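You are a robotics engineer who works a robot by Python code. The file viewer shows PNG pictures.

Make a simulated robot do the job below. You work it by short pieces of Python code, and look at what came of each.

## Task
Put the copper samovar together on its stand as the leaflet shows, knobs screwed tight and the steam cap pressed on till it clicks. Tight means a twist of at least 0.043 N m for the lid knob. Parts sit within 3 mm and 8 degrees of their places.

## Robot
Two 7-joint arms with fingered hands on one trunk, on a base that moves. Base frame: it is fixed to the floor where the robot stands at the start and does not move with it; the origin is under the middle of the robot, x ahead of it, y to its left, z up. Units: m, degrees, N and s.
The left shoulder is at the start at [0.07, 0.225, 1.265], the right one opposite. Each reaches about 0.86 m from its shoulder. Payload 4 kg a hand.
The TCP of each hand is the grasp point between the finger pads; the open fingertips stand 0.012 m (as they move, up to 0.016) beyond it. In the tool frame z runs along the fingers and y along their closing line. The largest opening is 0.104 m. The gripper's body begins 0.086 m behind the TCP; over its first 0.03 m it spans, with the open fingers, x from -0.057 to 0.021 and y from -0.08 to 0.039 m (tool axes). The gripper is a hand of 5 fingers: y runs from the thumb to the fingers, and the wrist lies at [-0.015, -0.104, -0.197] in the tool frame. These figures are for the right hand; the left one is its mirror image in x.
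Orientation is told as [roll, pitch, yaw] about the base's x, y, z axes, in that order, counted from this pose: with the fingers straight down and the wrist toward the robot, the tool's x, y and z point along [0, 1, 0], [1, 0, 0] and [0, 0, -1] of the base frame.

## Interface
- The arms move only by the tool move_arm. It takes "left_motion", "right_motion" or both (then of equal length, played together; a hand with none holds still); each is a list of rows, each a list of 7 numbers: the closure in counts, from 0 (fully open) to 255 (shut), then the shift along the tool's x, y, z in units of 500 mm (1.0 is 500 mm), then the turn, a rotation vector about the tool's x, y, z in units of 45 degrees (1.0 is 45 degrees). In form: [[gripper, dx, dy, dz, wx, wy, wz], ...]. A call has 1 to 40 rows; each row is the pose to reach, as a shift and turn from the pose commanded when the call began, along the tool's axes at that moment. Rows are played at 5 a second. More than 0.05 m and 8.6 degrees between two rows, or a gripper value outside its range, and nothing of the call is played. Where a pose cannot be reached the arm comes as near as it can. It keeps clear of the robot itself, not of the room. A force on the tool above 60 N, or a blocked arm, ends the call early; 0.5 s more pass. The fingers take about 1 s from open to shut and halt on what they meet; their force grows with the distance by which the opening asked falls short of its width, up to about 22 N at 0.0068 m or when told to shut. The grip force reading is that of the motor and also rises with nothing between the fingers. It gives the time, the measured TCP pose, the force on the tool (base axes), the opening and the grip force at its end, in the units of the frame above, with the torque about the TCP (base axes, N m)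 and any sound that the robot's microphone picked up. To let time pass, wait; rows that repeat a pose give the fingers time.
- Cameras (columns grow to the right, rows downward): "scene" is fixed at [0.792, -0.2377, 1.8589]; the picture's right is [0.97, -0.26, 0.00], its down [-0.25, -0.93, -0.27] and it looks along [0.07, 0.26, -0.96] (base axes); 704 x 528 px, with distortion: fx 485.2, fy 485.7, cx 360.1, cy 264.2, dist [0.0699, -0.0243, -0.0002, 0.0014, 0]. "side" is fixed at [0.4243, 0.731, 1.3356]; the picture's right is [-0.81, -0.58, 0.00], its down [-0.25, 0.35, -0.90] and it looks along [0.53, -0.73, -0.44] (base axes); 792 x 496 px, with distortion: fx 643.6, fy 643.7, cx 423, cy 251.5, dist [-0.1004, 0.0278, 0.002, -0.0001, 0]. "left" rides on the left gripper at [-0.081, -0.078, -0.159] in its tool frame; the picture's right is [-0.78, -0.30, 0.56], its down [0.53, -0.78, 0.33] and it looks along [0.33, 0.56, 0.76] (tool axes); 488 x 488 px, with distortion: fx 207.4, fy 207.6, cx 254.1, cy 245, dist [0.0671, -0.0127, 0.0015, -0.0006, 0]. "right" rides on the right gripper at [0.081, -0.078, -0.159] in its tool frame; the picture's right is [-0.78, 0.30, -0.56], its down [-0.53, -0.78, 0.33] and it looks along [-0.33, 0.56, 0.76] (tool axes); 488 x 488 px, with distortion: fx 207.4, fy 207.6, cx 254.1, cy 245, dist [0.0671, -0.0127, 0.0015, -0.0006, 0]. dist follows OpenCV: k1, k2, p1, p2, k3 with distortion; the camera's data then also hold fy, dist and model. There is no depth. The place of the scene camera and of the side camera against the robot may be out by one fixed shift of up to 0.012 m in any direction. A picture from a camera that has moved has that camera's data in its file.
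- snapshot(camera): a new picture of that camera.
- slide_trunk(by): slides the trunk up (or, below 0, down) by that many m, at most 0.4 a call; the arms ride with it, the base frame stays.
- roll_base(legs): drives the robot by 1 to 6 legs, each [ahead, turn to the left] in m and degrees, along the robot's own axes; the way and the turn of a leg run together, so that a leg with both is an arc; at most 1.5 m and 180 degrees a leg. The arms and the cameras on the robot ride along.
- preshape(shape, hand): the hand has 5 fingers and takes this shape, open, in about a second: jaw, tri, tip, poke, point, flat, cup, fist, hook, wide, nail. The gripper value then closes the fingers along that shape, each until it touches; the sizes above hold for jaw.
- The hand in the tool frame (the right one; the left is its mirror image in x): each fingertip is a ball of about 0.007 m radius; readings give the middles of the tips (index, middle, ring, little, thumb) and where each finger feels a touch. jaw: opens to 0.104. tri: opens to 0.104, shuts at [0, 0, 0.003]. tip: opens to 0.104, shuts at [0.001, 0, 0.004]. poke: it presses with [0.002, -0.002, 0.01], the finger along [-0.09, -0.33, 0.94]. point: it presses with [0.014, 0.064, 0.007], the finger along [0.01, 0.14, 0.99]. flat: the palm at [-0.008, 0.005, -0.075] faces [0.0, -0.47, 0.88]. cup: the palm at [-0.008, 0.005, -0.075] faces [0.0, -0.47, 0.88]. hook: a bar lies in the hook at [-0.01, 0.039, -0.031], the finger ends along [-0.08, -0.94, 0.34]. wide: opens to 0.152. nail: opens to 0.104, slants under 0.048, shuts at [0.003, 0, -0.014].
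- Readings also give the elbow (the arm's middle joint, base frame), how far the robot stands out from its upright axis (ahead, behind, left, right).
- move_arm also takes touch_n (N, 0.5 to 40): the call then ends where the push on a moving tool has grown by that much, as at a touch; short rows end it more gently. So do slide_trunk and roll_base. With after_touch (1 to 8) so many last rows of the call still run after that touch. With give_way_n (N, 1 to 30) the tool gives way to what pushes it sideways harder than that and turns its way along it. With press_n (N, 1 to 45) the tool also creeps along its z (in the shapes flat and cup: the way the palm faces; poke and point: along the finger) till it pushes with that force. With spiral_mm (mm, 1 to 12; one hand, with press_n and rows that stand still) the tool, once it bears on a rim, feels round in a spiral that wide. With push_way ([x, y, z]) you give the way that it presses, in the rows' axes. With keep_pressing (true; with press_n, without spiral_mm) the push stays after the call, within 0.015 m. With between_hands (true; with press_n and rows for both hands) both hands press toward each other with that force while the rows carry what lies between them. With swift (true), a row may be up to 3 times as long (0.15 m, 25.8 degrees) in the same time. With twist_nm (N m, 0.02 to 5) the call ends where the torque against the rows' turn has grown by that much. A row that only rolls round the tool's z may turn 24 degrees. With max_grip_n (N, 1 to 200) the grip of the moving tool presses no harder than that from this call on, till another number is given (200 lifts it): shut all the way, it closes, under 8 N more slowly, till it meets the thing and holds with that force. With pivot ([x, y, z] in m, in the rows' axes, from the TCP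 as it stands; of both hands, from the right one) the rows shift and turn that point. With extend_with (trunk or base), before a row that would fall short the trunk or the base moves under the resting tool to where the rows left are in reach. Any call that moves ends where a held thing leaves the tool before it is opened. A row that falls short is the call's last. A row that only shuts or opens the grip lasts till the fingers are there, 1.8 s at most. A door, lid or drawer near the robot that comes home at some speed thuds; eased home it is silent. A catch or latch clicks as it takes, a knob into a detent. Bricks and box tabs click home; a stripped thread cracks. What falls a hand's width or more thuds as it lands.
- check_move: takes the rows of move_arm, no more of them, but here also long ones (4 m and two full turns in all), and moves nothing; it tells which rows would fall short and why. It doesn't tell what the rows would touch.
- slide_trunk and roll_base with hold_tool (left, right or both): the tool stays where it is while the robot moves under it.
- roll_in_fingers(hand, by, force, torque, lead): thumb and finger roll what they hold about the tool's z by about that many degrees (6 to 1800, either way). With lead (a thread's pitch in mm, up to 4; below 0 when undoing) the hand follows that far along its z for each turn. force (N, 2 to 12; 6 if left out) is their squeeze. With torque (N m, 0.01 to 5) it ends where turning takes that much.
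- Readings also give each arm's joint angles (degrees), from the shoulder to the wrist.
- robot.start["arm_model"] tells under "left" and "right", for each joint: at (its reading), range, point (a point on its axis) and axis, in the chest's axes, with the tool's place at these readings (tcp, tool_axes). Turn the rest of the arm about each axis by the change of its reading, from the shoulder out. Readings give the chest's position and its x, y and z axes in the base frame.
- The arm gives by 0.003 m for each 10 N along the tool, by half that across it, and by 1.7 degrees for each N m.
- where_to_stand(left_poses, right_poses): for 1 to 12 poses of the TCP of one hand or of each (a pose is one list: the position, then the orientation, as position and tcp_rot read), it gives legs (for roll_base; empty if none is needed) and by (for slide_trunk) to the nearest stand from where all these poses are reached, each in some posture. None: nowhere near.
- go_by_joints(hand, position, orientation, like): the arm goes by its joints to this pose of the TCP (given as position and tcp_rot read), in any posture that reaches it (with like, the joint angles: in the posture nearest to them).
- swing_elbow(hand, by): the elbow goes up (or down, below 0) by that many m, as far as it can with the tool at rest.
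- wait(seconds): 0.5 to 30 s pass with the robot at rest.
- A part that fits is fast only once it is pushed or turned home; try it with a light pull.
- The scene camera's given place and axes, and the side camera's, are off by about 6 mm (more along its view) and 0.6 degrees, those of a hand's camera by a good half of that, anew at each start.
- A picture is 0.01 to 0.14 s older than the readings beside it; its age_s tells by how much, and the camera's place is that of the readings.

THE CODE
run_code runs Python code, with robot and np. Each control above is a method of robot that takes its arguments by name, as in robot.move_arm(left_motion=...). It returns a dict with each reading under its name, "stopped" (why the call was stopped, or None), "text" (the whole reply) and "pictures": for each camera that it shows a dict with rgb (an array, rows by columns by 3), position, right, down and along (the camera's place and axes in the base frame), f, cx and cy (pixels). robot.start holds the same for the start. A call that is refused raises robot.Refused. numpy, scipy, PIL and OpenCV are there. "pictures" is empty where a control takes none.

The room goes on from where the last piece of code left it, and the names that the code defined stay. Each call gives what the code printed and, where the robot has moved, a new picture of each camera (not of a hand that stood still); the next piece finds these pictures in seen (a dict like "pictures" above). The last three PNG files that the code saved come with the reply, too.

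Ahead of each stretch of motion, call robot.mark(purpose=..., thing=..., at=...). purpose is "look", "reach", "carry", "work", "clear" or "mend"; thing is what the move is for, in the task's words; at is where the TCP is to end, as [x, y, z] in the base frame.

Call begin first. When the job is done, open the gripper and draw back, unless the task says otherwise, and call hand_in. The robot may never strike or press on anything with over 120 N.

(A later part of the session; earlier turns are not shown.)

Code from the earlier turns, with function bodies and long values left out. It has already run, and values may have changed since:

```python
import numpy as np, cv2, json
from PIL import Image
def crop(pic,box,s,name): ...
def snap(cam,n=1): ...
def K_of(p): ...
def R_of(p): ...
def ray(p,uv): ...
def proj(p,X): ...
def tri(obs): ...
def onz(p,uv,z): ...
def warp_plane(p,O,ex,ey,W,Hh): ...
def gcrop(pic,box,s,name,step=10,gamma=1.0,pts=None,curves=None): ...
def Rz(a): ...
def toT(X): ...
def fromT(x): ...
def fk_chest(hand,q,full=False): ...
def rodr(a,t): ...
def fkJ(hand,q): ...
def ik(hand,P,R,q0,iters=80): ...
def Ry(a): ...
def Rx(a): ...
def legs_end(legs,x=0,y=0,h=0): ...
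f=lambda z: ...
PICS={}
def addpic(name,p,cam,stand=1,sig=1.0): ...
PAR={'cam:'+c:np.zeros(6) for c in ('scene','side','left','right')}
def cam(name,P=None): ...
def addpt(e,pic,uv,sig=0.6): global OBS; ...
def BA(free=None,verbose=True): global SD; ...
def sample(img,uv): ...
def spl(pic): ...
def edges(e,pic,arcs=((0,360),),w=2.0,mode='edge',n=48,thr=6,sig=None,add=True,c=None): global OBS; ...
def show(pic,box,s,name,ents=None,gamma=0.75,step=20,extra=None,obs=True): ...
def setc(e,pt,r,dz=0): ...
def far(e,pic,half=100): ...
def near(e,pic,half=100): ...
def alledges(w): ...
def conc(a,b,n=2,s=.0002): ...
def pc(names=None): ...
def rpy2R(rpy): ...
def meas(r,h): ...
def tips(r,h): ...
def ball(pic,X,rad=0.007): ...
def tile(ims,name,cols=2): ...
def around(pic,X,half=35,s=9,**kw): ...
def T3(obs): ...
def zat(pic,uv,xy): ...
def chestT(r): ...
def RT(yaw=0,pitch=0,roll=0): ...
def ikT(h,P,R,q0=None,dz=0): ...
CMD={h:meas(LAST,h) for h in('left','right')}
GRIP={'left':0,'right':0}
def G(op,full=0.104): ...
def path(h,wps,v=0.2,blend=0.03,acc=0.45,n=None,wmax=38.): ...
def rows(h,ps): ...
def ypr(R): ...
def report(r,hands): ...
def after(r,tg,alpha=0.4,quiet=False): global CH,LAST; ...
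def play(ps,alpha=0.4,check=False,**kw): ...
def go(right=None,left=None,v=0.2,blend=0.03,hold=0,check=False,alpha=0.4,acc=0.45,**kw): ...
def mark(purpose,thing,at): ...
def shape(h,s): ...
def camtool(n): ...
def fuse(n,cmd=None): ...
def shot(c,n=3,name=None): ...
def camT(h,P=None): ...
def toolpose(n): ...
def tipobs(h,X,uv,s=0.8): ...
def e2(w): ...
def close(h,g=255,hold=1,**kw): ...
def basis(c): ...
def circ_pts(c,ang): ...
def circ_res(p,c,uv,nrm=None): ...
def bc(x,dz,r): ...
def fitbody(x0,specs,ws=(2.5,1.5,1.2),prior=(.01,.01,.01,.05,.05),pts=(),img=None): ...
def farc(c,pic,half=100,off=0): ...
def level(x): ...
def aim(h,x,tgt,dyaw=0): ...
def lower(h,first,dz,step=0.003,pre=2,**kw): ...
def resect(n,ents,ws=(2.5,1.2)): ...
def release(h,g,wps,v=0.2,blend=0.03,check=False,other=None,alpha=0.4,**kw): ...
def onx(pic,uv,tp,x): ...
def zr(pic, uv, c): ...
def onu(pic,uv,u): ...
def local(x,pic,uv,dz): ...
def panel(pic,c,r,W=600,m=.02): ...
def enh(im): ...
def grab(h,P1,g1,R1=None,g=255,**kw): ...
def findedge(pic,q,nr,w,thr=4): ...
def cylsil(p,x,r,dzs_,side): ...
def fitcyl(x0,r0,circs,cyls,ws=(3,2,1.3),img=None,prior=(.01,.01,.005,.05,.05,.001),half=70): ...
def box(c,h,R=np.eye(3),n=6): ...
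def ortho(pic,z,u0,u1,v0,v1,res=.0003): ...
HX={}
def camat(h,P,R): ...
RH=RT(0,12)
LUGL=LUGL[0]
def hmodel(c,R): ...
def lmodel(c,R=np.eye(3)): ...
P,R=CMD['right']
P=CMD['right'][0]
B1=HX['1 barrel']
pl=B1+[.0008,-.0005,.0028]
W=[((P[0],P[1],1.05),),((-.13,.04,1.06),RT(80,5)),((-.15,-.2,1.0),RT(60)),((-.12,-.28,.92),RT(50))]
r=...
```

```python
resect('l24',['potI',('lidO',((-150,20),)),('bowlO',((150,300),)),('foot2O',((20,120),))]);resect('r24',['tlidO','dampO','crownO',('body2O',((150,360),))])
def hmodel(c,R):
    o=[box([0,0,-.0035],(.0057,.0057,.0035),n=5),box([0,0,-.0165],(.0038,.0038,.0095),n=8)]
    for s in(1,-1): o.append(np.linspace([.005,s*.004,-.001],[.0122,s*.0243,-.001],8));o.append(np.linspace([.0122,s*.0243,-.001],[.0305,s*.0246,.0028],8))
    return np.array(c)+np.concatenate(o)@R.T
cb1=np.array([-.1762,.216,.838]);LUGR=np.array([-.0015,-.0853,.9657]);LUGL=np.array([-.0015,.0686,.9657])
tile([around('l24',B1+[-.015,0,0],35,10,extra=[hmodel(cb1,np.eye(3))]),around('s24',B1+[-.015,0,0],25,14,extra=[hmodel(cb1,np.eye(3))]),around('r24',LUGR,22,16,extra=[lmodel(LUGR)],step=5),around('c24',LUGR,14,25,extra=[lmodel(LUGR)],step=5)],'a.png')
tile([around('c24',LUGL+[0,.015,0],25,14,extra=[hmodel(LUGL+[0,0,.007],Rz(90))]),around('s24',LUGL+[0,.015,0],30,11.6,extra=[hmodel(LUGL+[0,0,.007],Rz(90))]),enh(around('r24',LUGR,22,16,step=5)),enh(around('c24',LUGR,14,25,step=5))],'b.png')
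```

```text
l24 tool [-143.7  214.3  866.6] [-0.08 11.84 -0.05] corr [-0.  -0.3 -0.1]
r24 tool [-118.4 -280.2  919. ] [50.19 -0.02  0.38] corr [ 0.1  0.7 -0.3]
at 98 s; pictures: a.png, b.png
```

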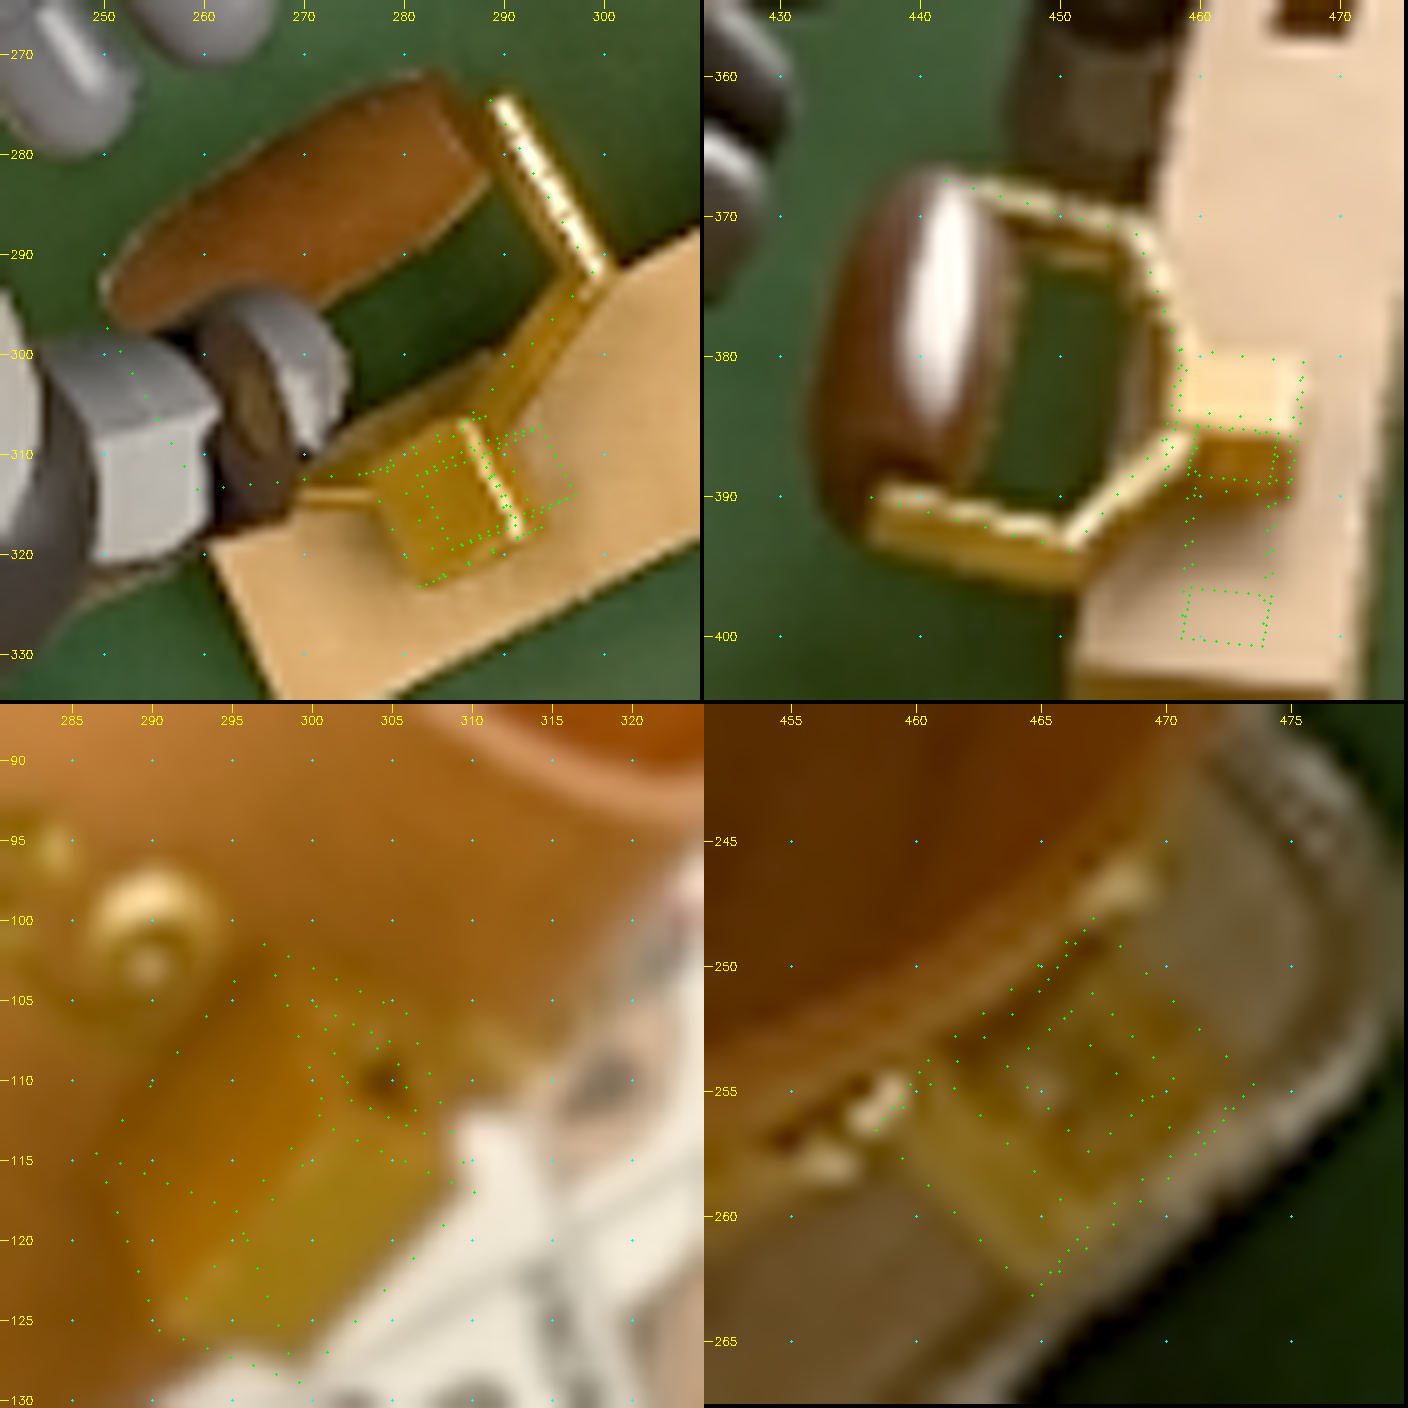

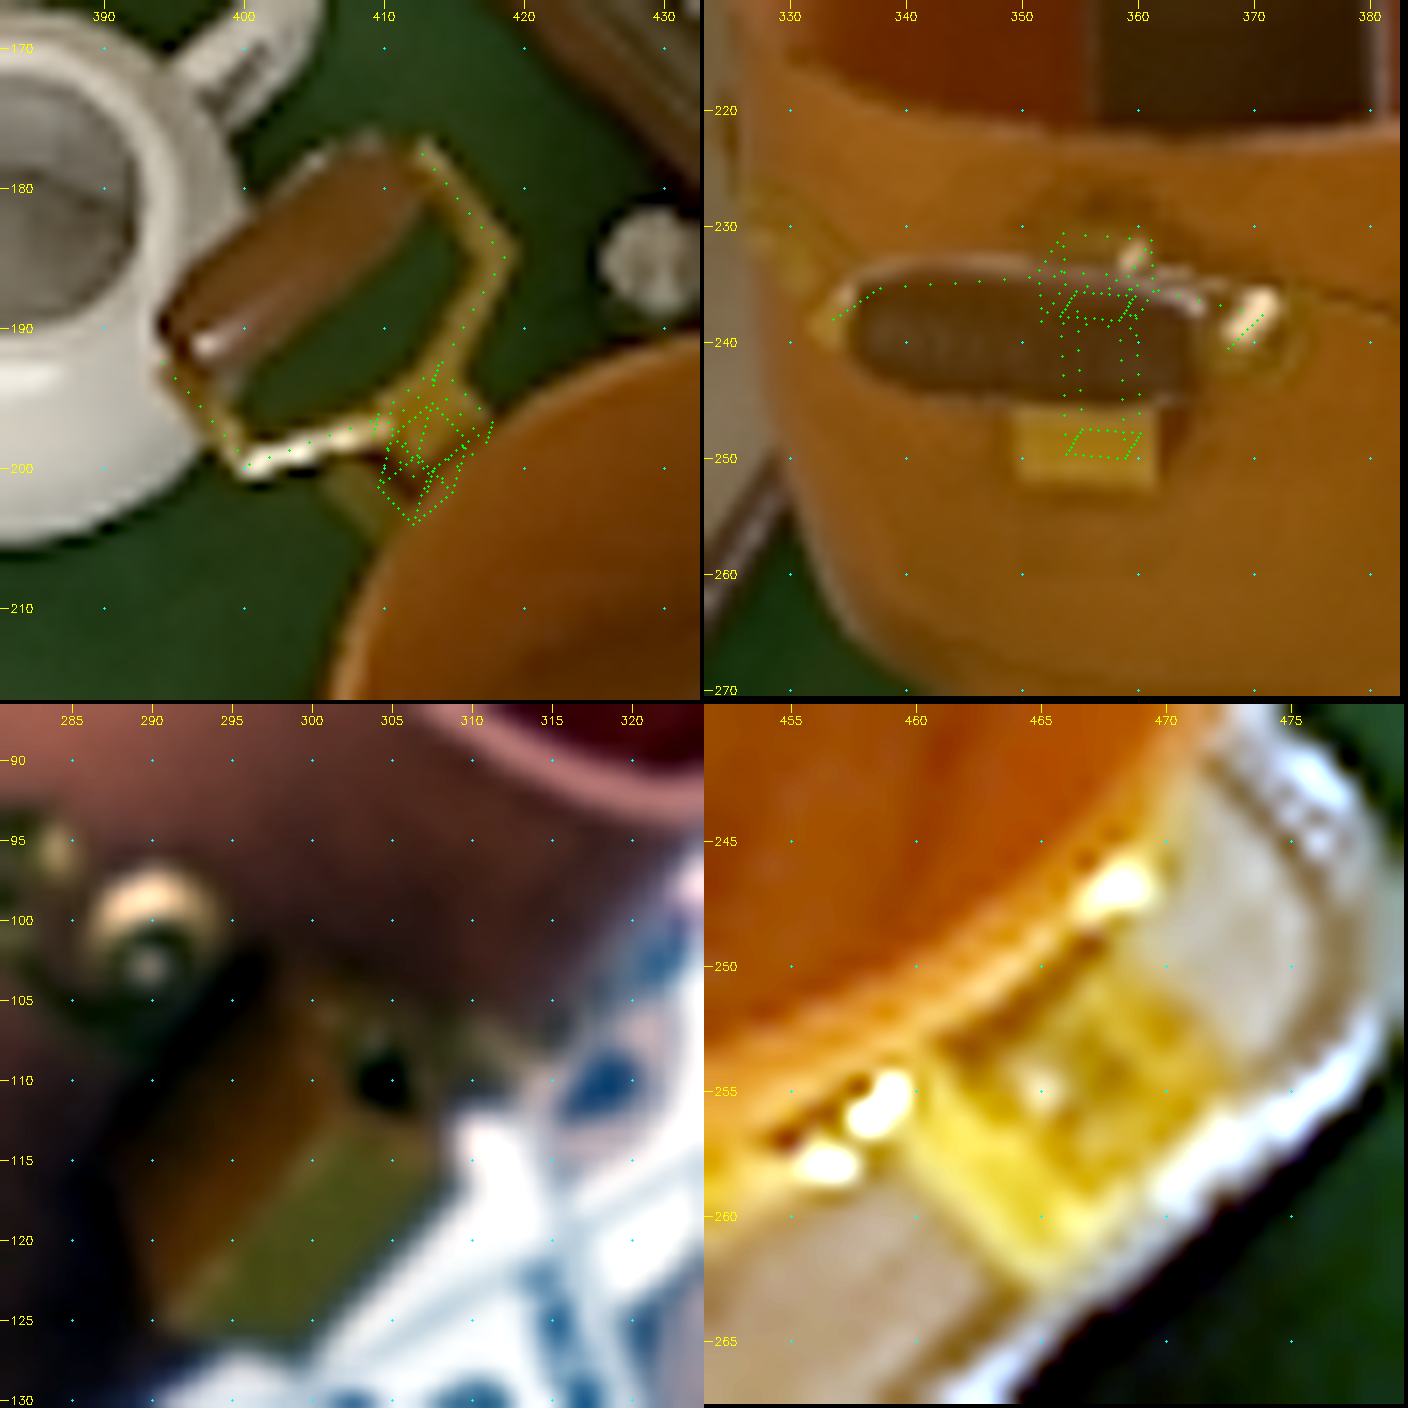

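```python
CMD['left']=toolpose('l24');CMD['right']=toolpose('r24')
pl=np.array([cb1[0]+.0316,cb1[1]-.0004,.8428])
r=go(left=[((pl[0],pl[1],.858),RH),(pl,RH)],v=0.05,blend=0.006,alpha=0.2,touch_n=4)
print(r['left_fingertips'])
if not r['stopped']:
    r=close('left',hold=2)
    LUGR=np.array([-.0013,-.0847,.9657]);RR=RT(-89.8,12);hov=LUGR+[-.0004,-.0316,.0048+.034]
    P=CMD['left'][0]
    W=[(P+[0,0,.055],),((-.14,.13,1.02),RT(-25,12)),((-.11,-.06,1.06),RT(-65,12)),((-.015,-.118,1.035),RT(-87,12)),(hov,RR)]
    go(left=W,v=0.16,blend=0.02,acc=.25,check=True)
```

```text
left miss mm [1.2 2.1 0.1] deg [-0.  -0.1 -0. ]
t 99.1 stopped: None
   left joints allow a turn about the tool's z of: [230.0, -60.0]
left P [-143.4  217.7  842.9] ypr [-0.  11.9 -0. ] F [-1.1 -0.4  0.4] M [-0.02 -0.04 -0.03] open 0.02 grip 0.2 tri q [11.1, 33.7, -35.7, 119.5, 17.4, -87.2, 43.5]
[[-0.0073, 0.0169, 0.0045], [0.0088, 0.0174, 0.004], [0.0255, -0.007, -0.0559], [0.036, -0.0079, -0.0612], [0.0004, -0.0183, 0.0027]]
left miss mm [-0.9  1.9  0.9] deg [ 0.   -0.18 -0.  ]
t 100.2 stopped: None
   left_mean force: [-0.64, -0.19, -0.09]
   left_touch: [[-0.0087, 0.0083, 0.0031], [0.0089, 0.0078, 0.0018], -, -, [-0.0002, -0.0084, 0.0028]]
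   right_mean force: [-0.07, -0.23, 0.17]
   left joints allow a turn about the tool's z of: [230.0, -60.0]
left P [-145.3  217.9  843.7] ypr [-0.  11.8  0. ] F [-2.1 -0.9  0.4] M [-0.03  0.03  0.  ] open 0.0111 grip 22.2 tri q [11.0, 33.7, -35.7, 119.6, 17.4, -87.1, 43.5]
[[-0.009, 0.0133, 0.0044], [0.0089, 0.0128, 0.0044], [0.0255, -0.0067, -0.0596], [0.0373, -0.0067, -0.066], [-0.0002, -0.014, 0.0021]]
every row is in reach
left fingertips at the last pose, as now bent (base frame): [[1.074, -0.079, 0.998], [1.09, -0.071, 0.998], [1.102, -0.058, 1.064], [1.113, -0.054, 1.07], [1.071, -0.052, 1.004]]
at 100 s; pictures: scene, left, side
```

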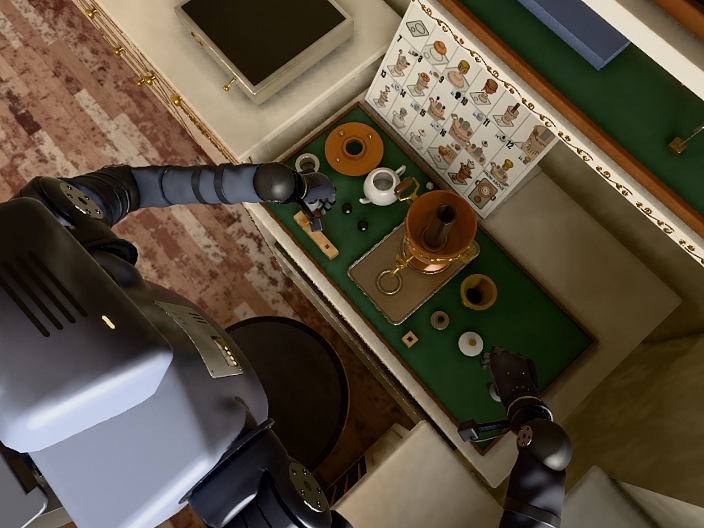

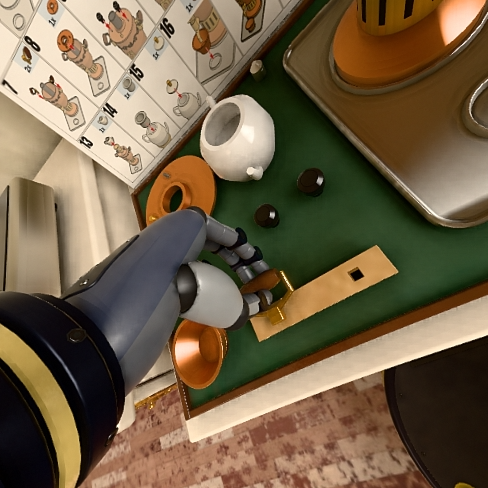

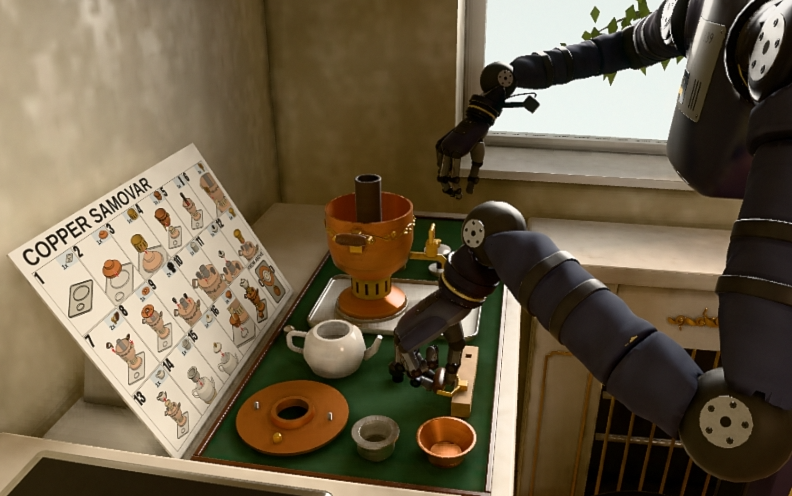

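```python
mark('carry','handle',hov-[0,0,.027])
r=go(left=W,v=0.16,blend=0.02,acc=.25,hold=1)
shot('left',name='l25');shot('right',name='r25');shot('side',name='s25');shot('scene',name='c25')
resect('r25',['tlidO','dampO','crownO',('body2O',((150,270),))]);resect('l25',['tlidO','dampO',('body2O',((170,330),))])
P,R=toolpose('l25');cube=P+[.0,.0316,-.0048];print(cube)
M=[hmodel(cube,Rz(-90)),lmodel(LUGR)];cc=LUGR+[0,0,.015]
tile([around('l25',cc,25,14,gamma=.7,extra=M,step=5),around('r25',cc,30,11.7,gamma=.7,extra=M,step=5),enh(around('l25',cc,25,14,gamma=.7,step=0)),enh(around('r25',cc,30,11.7,gamma=.7,step=0))],'a.png')
```

```text
left miss mm [2.3 2.  0.7] deg [0.2 0.  0.3]
t 105.0 stopped: None
   left_touch: [[-0.0092, 0.0088, 0.0026], [0.0096, 0.0079, 0.0036], -, -, [0.0002, -0.007, 0.0031]]
   left joints allow a turn about the tool's z of: [10.0, -100.0]
left P [   0.6 -114.3 1005.2] ypr [-89.5  12.2   0. ] F [ 0.1 -0.  -0.3] M [0.02 0.   0.  ] open 0.0106 grip 22.7 tri q [79.6, -10.4, -78.6, 47.2, 87.7, -72.1, -35.9]
r25 tool [-118.4 -280.8  918.7] [50.22  0.04  0.32] corr [ 0.2  0.7 -0.4]
l25 tool [  -1.1 -114.  1005.4] [-89.52  12.19  -0.07] corr [-0.8  0.4  0.3]
[-0.0011 -0.0824  1.0006]
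at 105 s; pictures: scene, left, side, a.png
```

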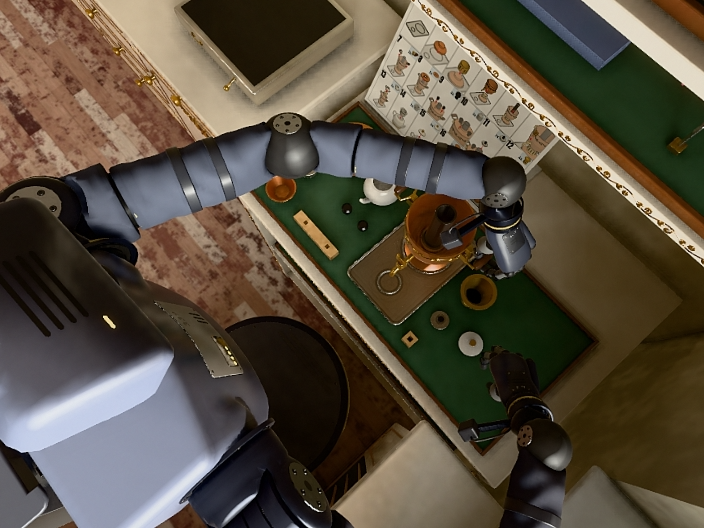

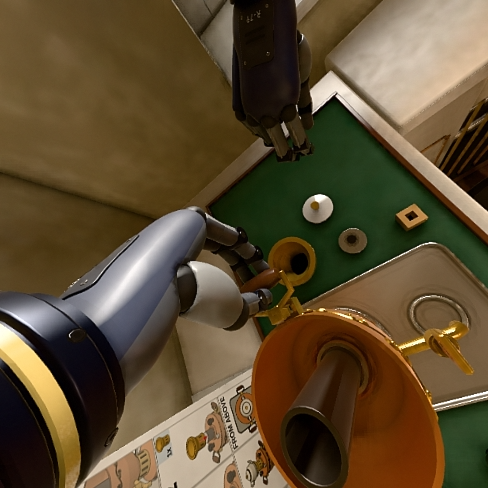

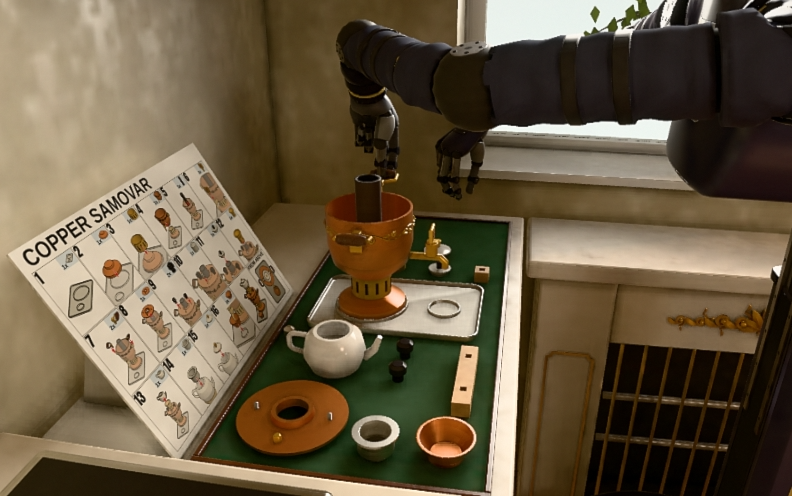

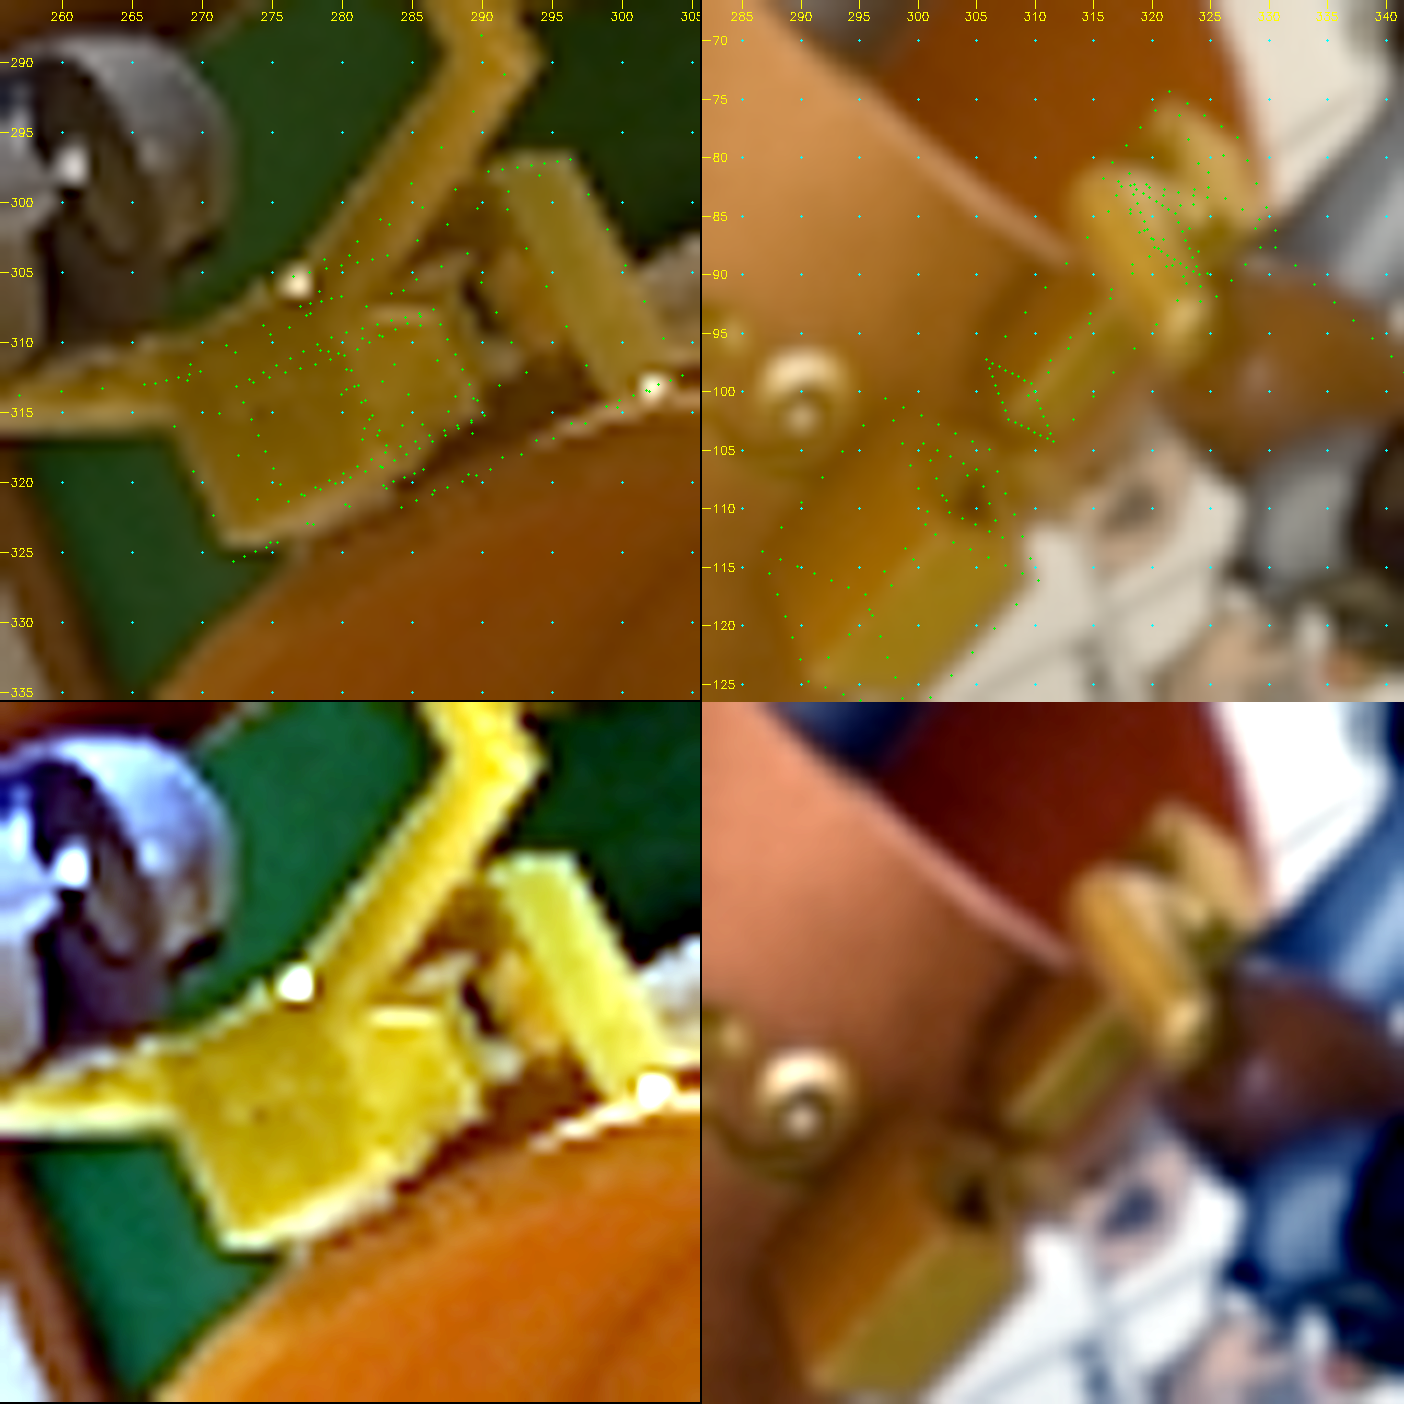

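```python
CMD['left']=toolpose('l25');P,R=CMD['left']
r=lower('left',(P+[-.0002,-.0021,-.004],Rz(-.3)@R),0.029,step=0.004,touch_n=3)
shot('left',name='l26');shot('right',name='r26')
resect('l26',['tlidO','dampO',('body2O',((170,330),))]);resect('r26',['tlidO','dampO','crownO',('body2O',((150,270),))])
M=[hmodel(LUGR+[0,0,.007],Rz(-90))]
tile([around('l26',LUGR+[0,0,.005],35,10,gamma=.7,extra=M),around('r26',LUGR+[0,0,.005],30,11.6,gamma=.7,extra=M)],'a.png')
```

```text
left miss mm [ 1.2 -0.9  7.8] deg [-0.09 -0.17 -0.21]
t 107.5 stopped: stopped in row 10 (left hand): the force on the tool changed by as much as was asked; the commanded pose now lies on the row's line, as far along as the tool got
   left_touch: [[-0.0077, 0.0081, 0.0029], [0.0081, 0.0079, 0.0028], -, -, [-0.0016, -0.008, 0.0036]]
   left joints allow a turn about the tool's z of: [10.0, -90.0]
   stopped in row 10 (left hand): the force on the tool changed by as much as was asked; the commanded pose now lies on the row's line, as far along as the tool got
left P [  -0.1 -117.   980.2] ypr [-90.   12.1   0.1] F [0.  1.2 0.2] M [ 0.03 -0.01 -0.06] open 0.0106 grip 21.6 tri q [78.7, -11.2, -82.8, 45.0, 90.5, -68.7, -37.9]
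l26 tool [  -1.8 -116.6  980.7] [-90.11  12.13  -0.1 ] corr [-0.8  0.4  0.7]
r26 tool [-118.7 -281.   919. ] [50.23  0.02  0.35] corr [-0.1  1.2 -0.2]
at 107 s; pictures: scene, left, side, a.png
```

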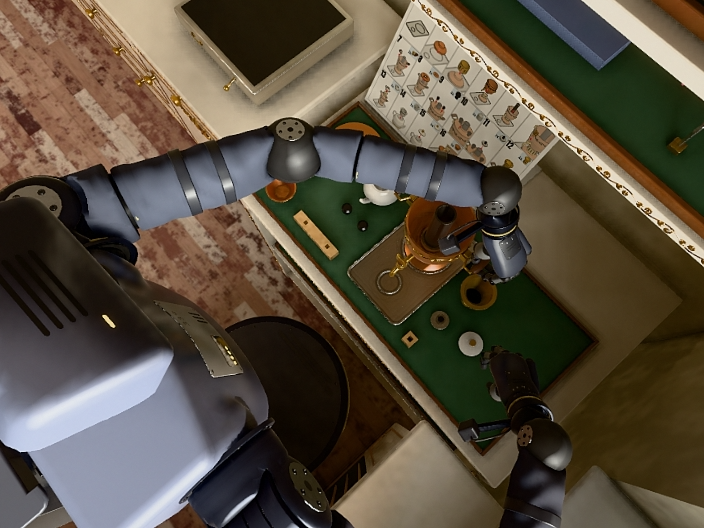

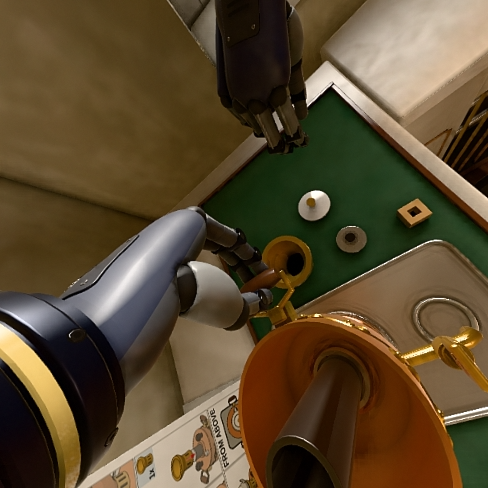

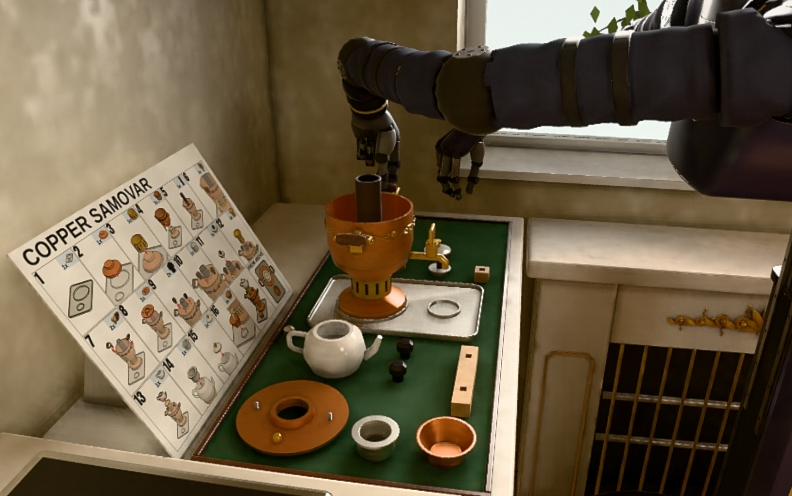

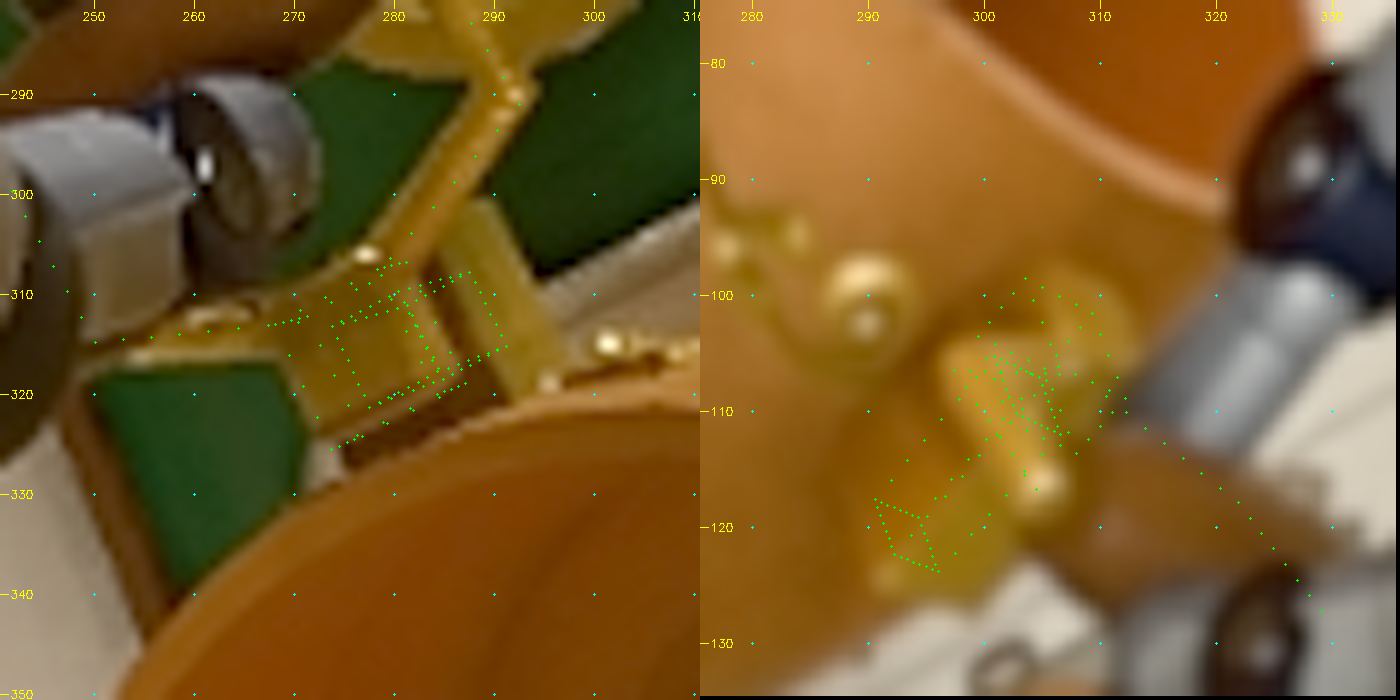

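```python
lc=PAR['c:lidO'][:3]
cs=[np.r_[lc[:2],PAR['c:lidI'][2],.0255],np.r_[lc[:2],lc[2],.0255]]
tile([around('r21',lc,40,8.7,extra=cs,gamma=.8),around('side',lc,35,10,extra=cs,gamma=.8),enh(around('r21',lc,40,8.7,gamma=.8)),enh(around('side',lc,35,10,gamma=.8))],'a.png')
tile([around('r14',lc,70,5,gamma=.8),around('r0',lc+[-.03,0,0],50,7,gamma=.8),around('side',lc+[0,.05,0],40,8.7,gamma=.6),around('l0',lc,30,11.6,gamma=.8)],'b.png')
print(PAR['c:lidI'],PAR['c:lidO'],zat('side',(283,455.7),lc[:2]+[-.02,.067]))
```

```text
[0.0298 0.2903 0.8261 0.0203] [0.0298 0.2902 0.8179 0.0703] [0.0168 0.3605 0.8146]
at 107 s; pictures: a.png, b.png
```

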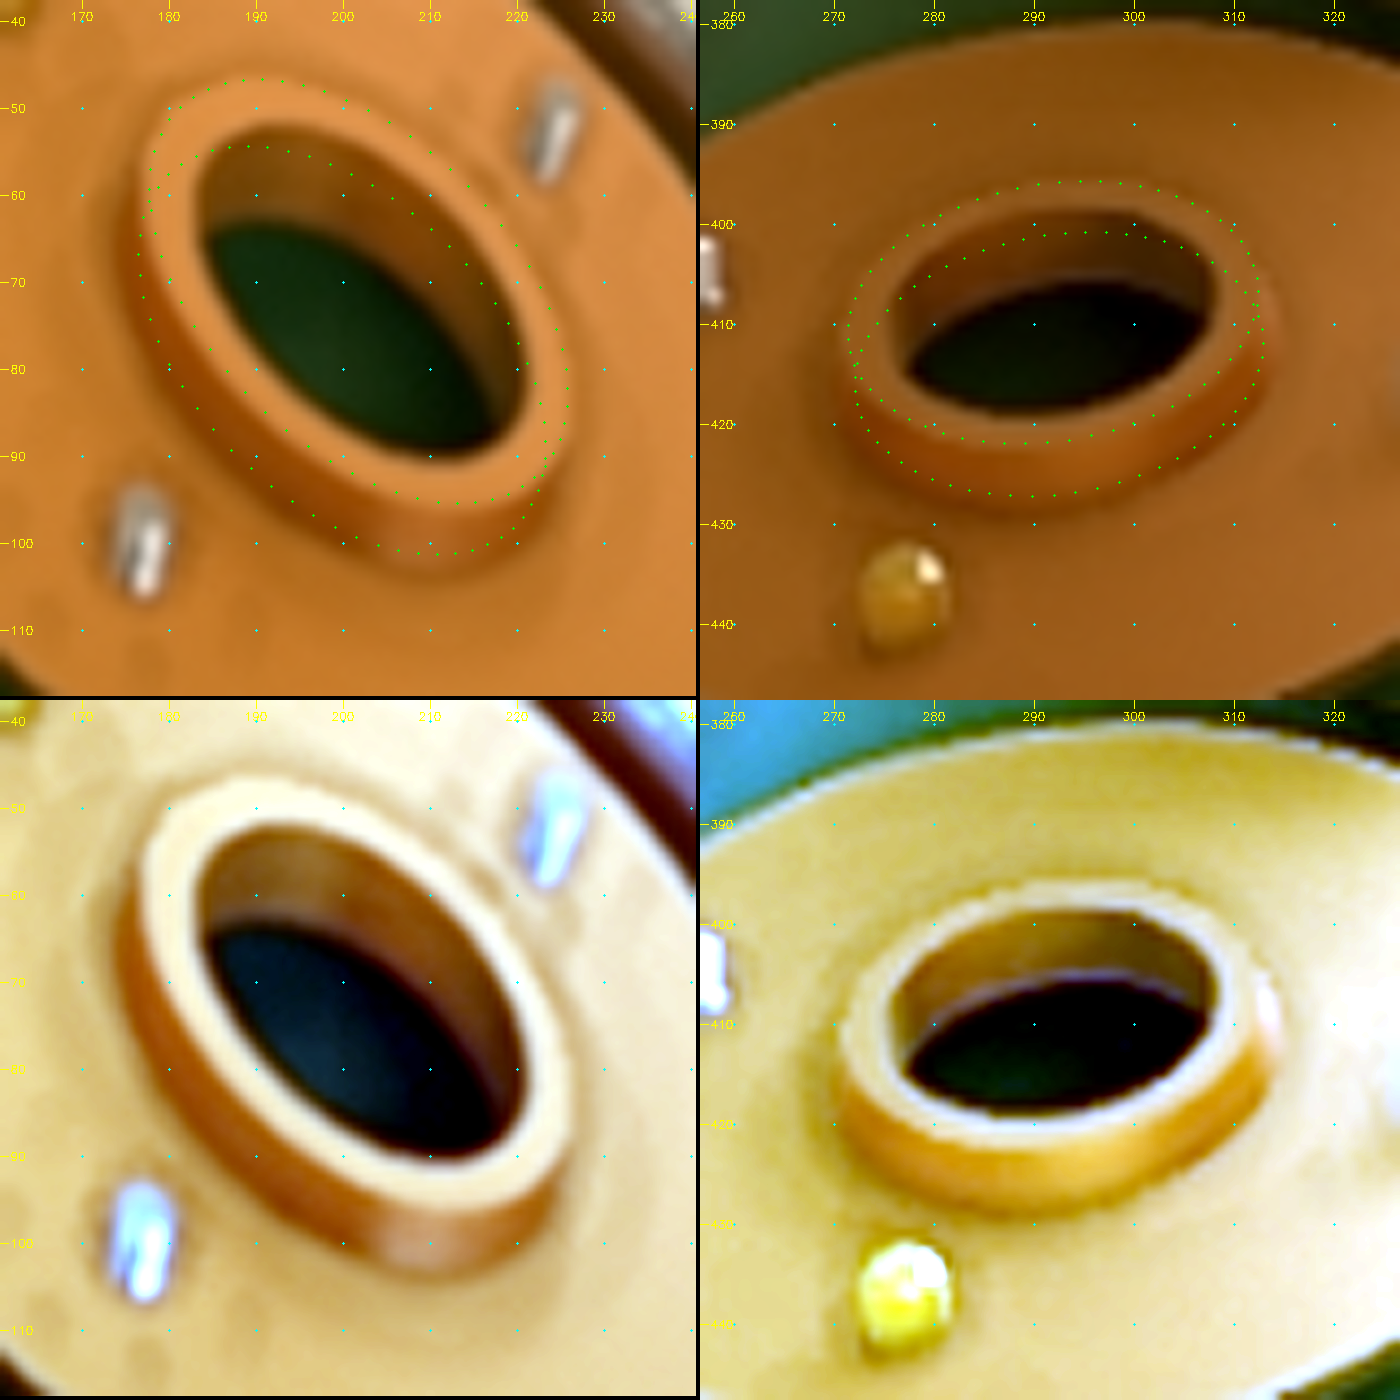

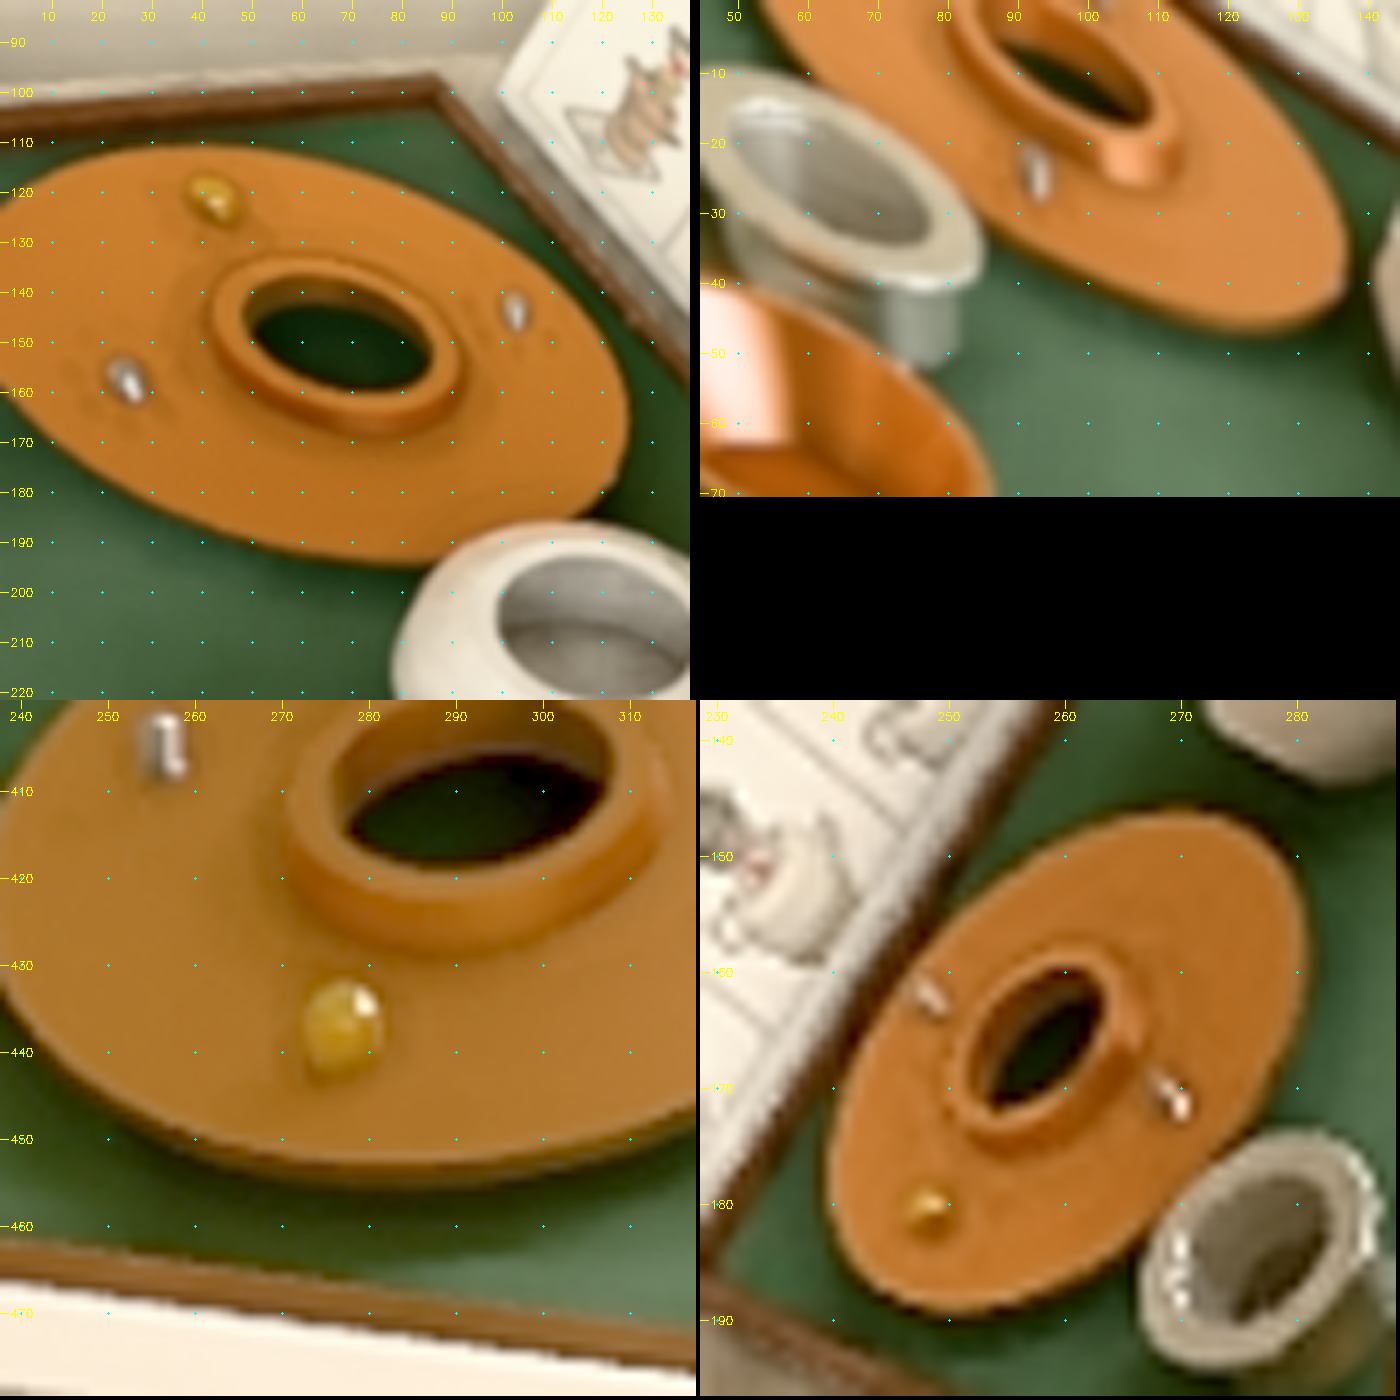

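```python
import inspect
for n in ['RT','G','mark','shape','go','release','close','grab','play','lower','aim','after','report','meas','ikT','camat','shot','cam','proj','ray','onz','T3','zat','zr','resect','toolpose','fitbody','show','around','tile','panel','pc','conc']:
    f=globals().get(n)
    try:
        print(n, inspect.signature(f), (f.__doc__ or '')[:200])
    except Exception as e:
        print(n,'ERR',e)
print(CMD, GRIP)
print({k:np.round(np.array(v),4).tolist() for k,v in PAR.items() if k[:2] in('c:','pt')})
```

```text
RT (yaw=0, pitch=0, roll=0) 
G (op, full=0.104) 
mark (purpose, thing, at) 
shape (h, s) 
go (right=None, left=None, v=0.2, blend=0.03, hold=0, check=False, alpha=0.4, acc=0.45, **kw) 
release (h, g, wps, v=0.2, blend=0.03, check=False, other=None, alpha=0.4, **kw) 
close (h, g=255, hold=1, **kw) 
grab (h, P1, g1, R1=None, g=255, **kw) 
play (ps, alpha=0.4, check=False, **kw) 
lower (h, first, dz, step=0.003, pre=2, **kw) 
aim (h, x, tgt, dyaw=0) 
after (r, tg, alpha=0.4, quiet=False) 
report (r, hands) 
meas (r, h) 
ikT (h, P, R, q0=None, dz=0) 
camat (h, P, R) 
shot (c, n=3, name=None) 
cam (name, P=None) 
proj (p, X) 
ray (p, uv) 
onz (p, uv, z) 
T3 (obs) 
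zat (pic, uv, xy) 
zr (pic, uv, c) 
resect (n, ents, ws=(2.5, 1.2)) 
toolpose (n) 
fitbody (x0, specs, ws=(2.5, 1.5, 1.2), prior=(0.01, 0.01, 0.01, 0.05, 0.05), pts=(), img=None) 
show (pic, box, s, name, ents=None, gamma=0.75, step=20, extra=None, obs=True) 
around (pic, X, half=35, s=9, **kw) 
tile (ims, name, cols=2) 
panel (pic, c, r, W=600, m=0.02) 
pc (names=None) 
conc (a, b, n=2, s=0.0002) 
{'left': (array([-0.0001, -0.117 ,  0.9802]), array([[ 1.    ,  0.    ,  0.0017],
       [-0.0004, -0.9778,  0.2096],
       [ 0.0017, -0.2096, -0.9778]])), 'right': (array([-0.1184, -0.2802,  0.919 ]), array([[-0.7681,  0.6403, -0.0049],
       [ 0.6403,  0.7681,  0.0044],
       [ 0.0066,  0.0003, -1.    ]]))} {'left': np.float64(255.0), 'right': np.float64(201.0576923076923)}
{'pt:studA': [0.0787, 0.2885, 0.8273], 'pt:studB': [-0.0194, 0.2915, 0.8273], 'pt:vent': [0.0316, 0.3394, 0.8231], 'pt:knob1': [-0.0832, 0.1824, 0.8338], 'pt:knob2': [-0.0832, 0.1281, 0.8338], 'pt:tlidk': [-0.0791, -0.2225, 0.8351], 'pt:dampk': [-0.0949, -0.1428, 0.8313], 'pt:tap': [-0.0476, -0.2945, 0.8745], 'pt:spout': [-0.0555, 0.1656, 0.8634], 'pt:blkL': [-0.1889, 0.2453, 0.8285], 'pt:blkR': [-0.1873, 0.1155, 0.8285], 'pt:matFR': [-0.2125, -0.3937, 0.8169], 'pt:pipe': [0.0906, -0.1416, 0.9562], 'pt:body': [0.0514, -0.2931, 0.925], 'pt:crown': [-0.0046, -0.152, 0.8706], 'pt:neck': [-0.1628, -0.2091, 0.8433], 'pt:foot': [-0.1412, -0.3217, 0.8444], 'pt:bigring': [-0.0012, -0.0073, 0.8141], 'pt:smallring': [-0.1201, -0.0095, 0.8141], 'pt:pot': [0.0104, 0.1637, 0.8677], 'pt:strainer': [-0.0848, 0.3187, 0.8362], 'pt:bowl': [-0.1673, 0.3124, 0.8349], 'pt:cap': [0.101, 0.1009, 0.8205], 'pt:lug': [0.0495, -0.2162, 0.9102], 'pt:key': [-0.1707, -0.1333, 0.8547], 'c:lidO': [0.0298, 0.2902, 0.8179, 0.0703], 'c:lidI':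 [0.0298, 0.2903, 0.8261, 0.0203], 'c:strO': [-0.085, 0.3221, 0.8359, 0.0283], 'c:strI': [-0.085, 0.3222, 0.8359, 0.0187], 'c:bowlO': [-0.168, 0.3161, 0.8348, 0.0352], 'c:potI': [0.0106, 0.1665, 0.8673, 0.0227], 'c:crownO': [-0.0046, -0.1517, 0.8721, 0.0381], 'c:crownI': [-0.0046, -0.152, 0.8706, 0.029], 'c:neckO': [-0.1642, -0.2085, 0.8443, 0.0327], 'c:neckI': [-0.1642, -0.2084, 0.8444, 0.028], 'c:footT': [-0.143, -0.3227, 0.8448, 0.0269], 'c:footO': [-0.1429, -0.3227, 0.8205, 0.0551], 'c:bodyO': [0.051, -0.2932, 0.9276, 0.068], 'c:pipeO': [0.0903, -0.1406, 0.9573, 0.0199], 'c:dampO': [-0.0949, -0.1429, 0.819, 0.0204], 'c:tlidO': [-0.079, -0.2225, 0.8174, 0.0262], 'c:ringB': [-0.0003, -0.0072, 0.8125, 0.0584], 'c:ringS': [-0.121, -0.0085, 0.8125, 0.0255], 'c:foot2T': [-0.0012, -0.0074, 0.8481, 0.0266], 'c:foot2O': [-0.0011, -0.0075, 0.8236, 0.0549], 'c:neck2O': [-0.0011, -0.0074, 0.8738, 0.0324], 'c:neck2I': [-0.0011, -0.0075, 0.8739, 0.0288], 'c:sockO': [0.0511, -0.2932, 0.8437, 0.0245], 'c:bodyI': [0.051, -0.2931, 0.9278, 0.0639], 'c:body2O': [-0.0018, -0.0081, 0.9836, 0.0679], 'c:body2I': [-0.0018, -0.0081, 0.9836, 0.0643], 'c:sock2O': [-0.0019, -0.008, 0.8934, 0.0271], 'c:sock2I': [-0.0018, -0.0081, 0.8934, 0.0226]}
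at 107 s; pictures: none, as the robot has not moved
```

```python
shot('side',3,'s26');shot('scene',3,'c26')
Image.fromarray(np.clip(PICS['s26']['rgb'],0,255).astype(np.uint8)).resize((1584,992),Image.LANCZOS).save('a.png')
Image.fromarray(np.clip(PICS['c26']['rgb'],0,255).astype(np.uint8)).resize((1408,1056),Image.LANCZOS).save('b.png')
tile([np.array(Image.fromarray(np.clip(PICS[n]['rgb'],0,255).astype(np.uint8)).resize((900,900),Image.LANCZOS)) for n in('l26','r26')],'c.png')
```

```text
(e, pic, arcs=((0, 360),), w=2.0, mode='edge', n=48, thr=6, sig=None, add=True, c=None)
at 107 s; pictures: a.png, b.png, c.png
```

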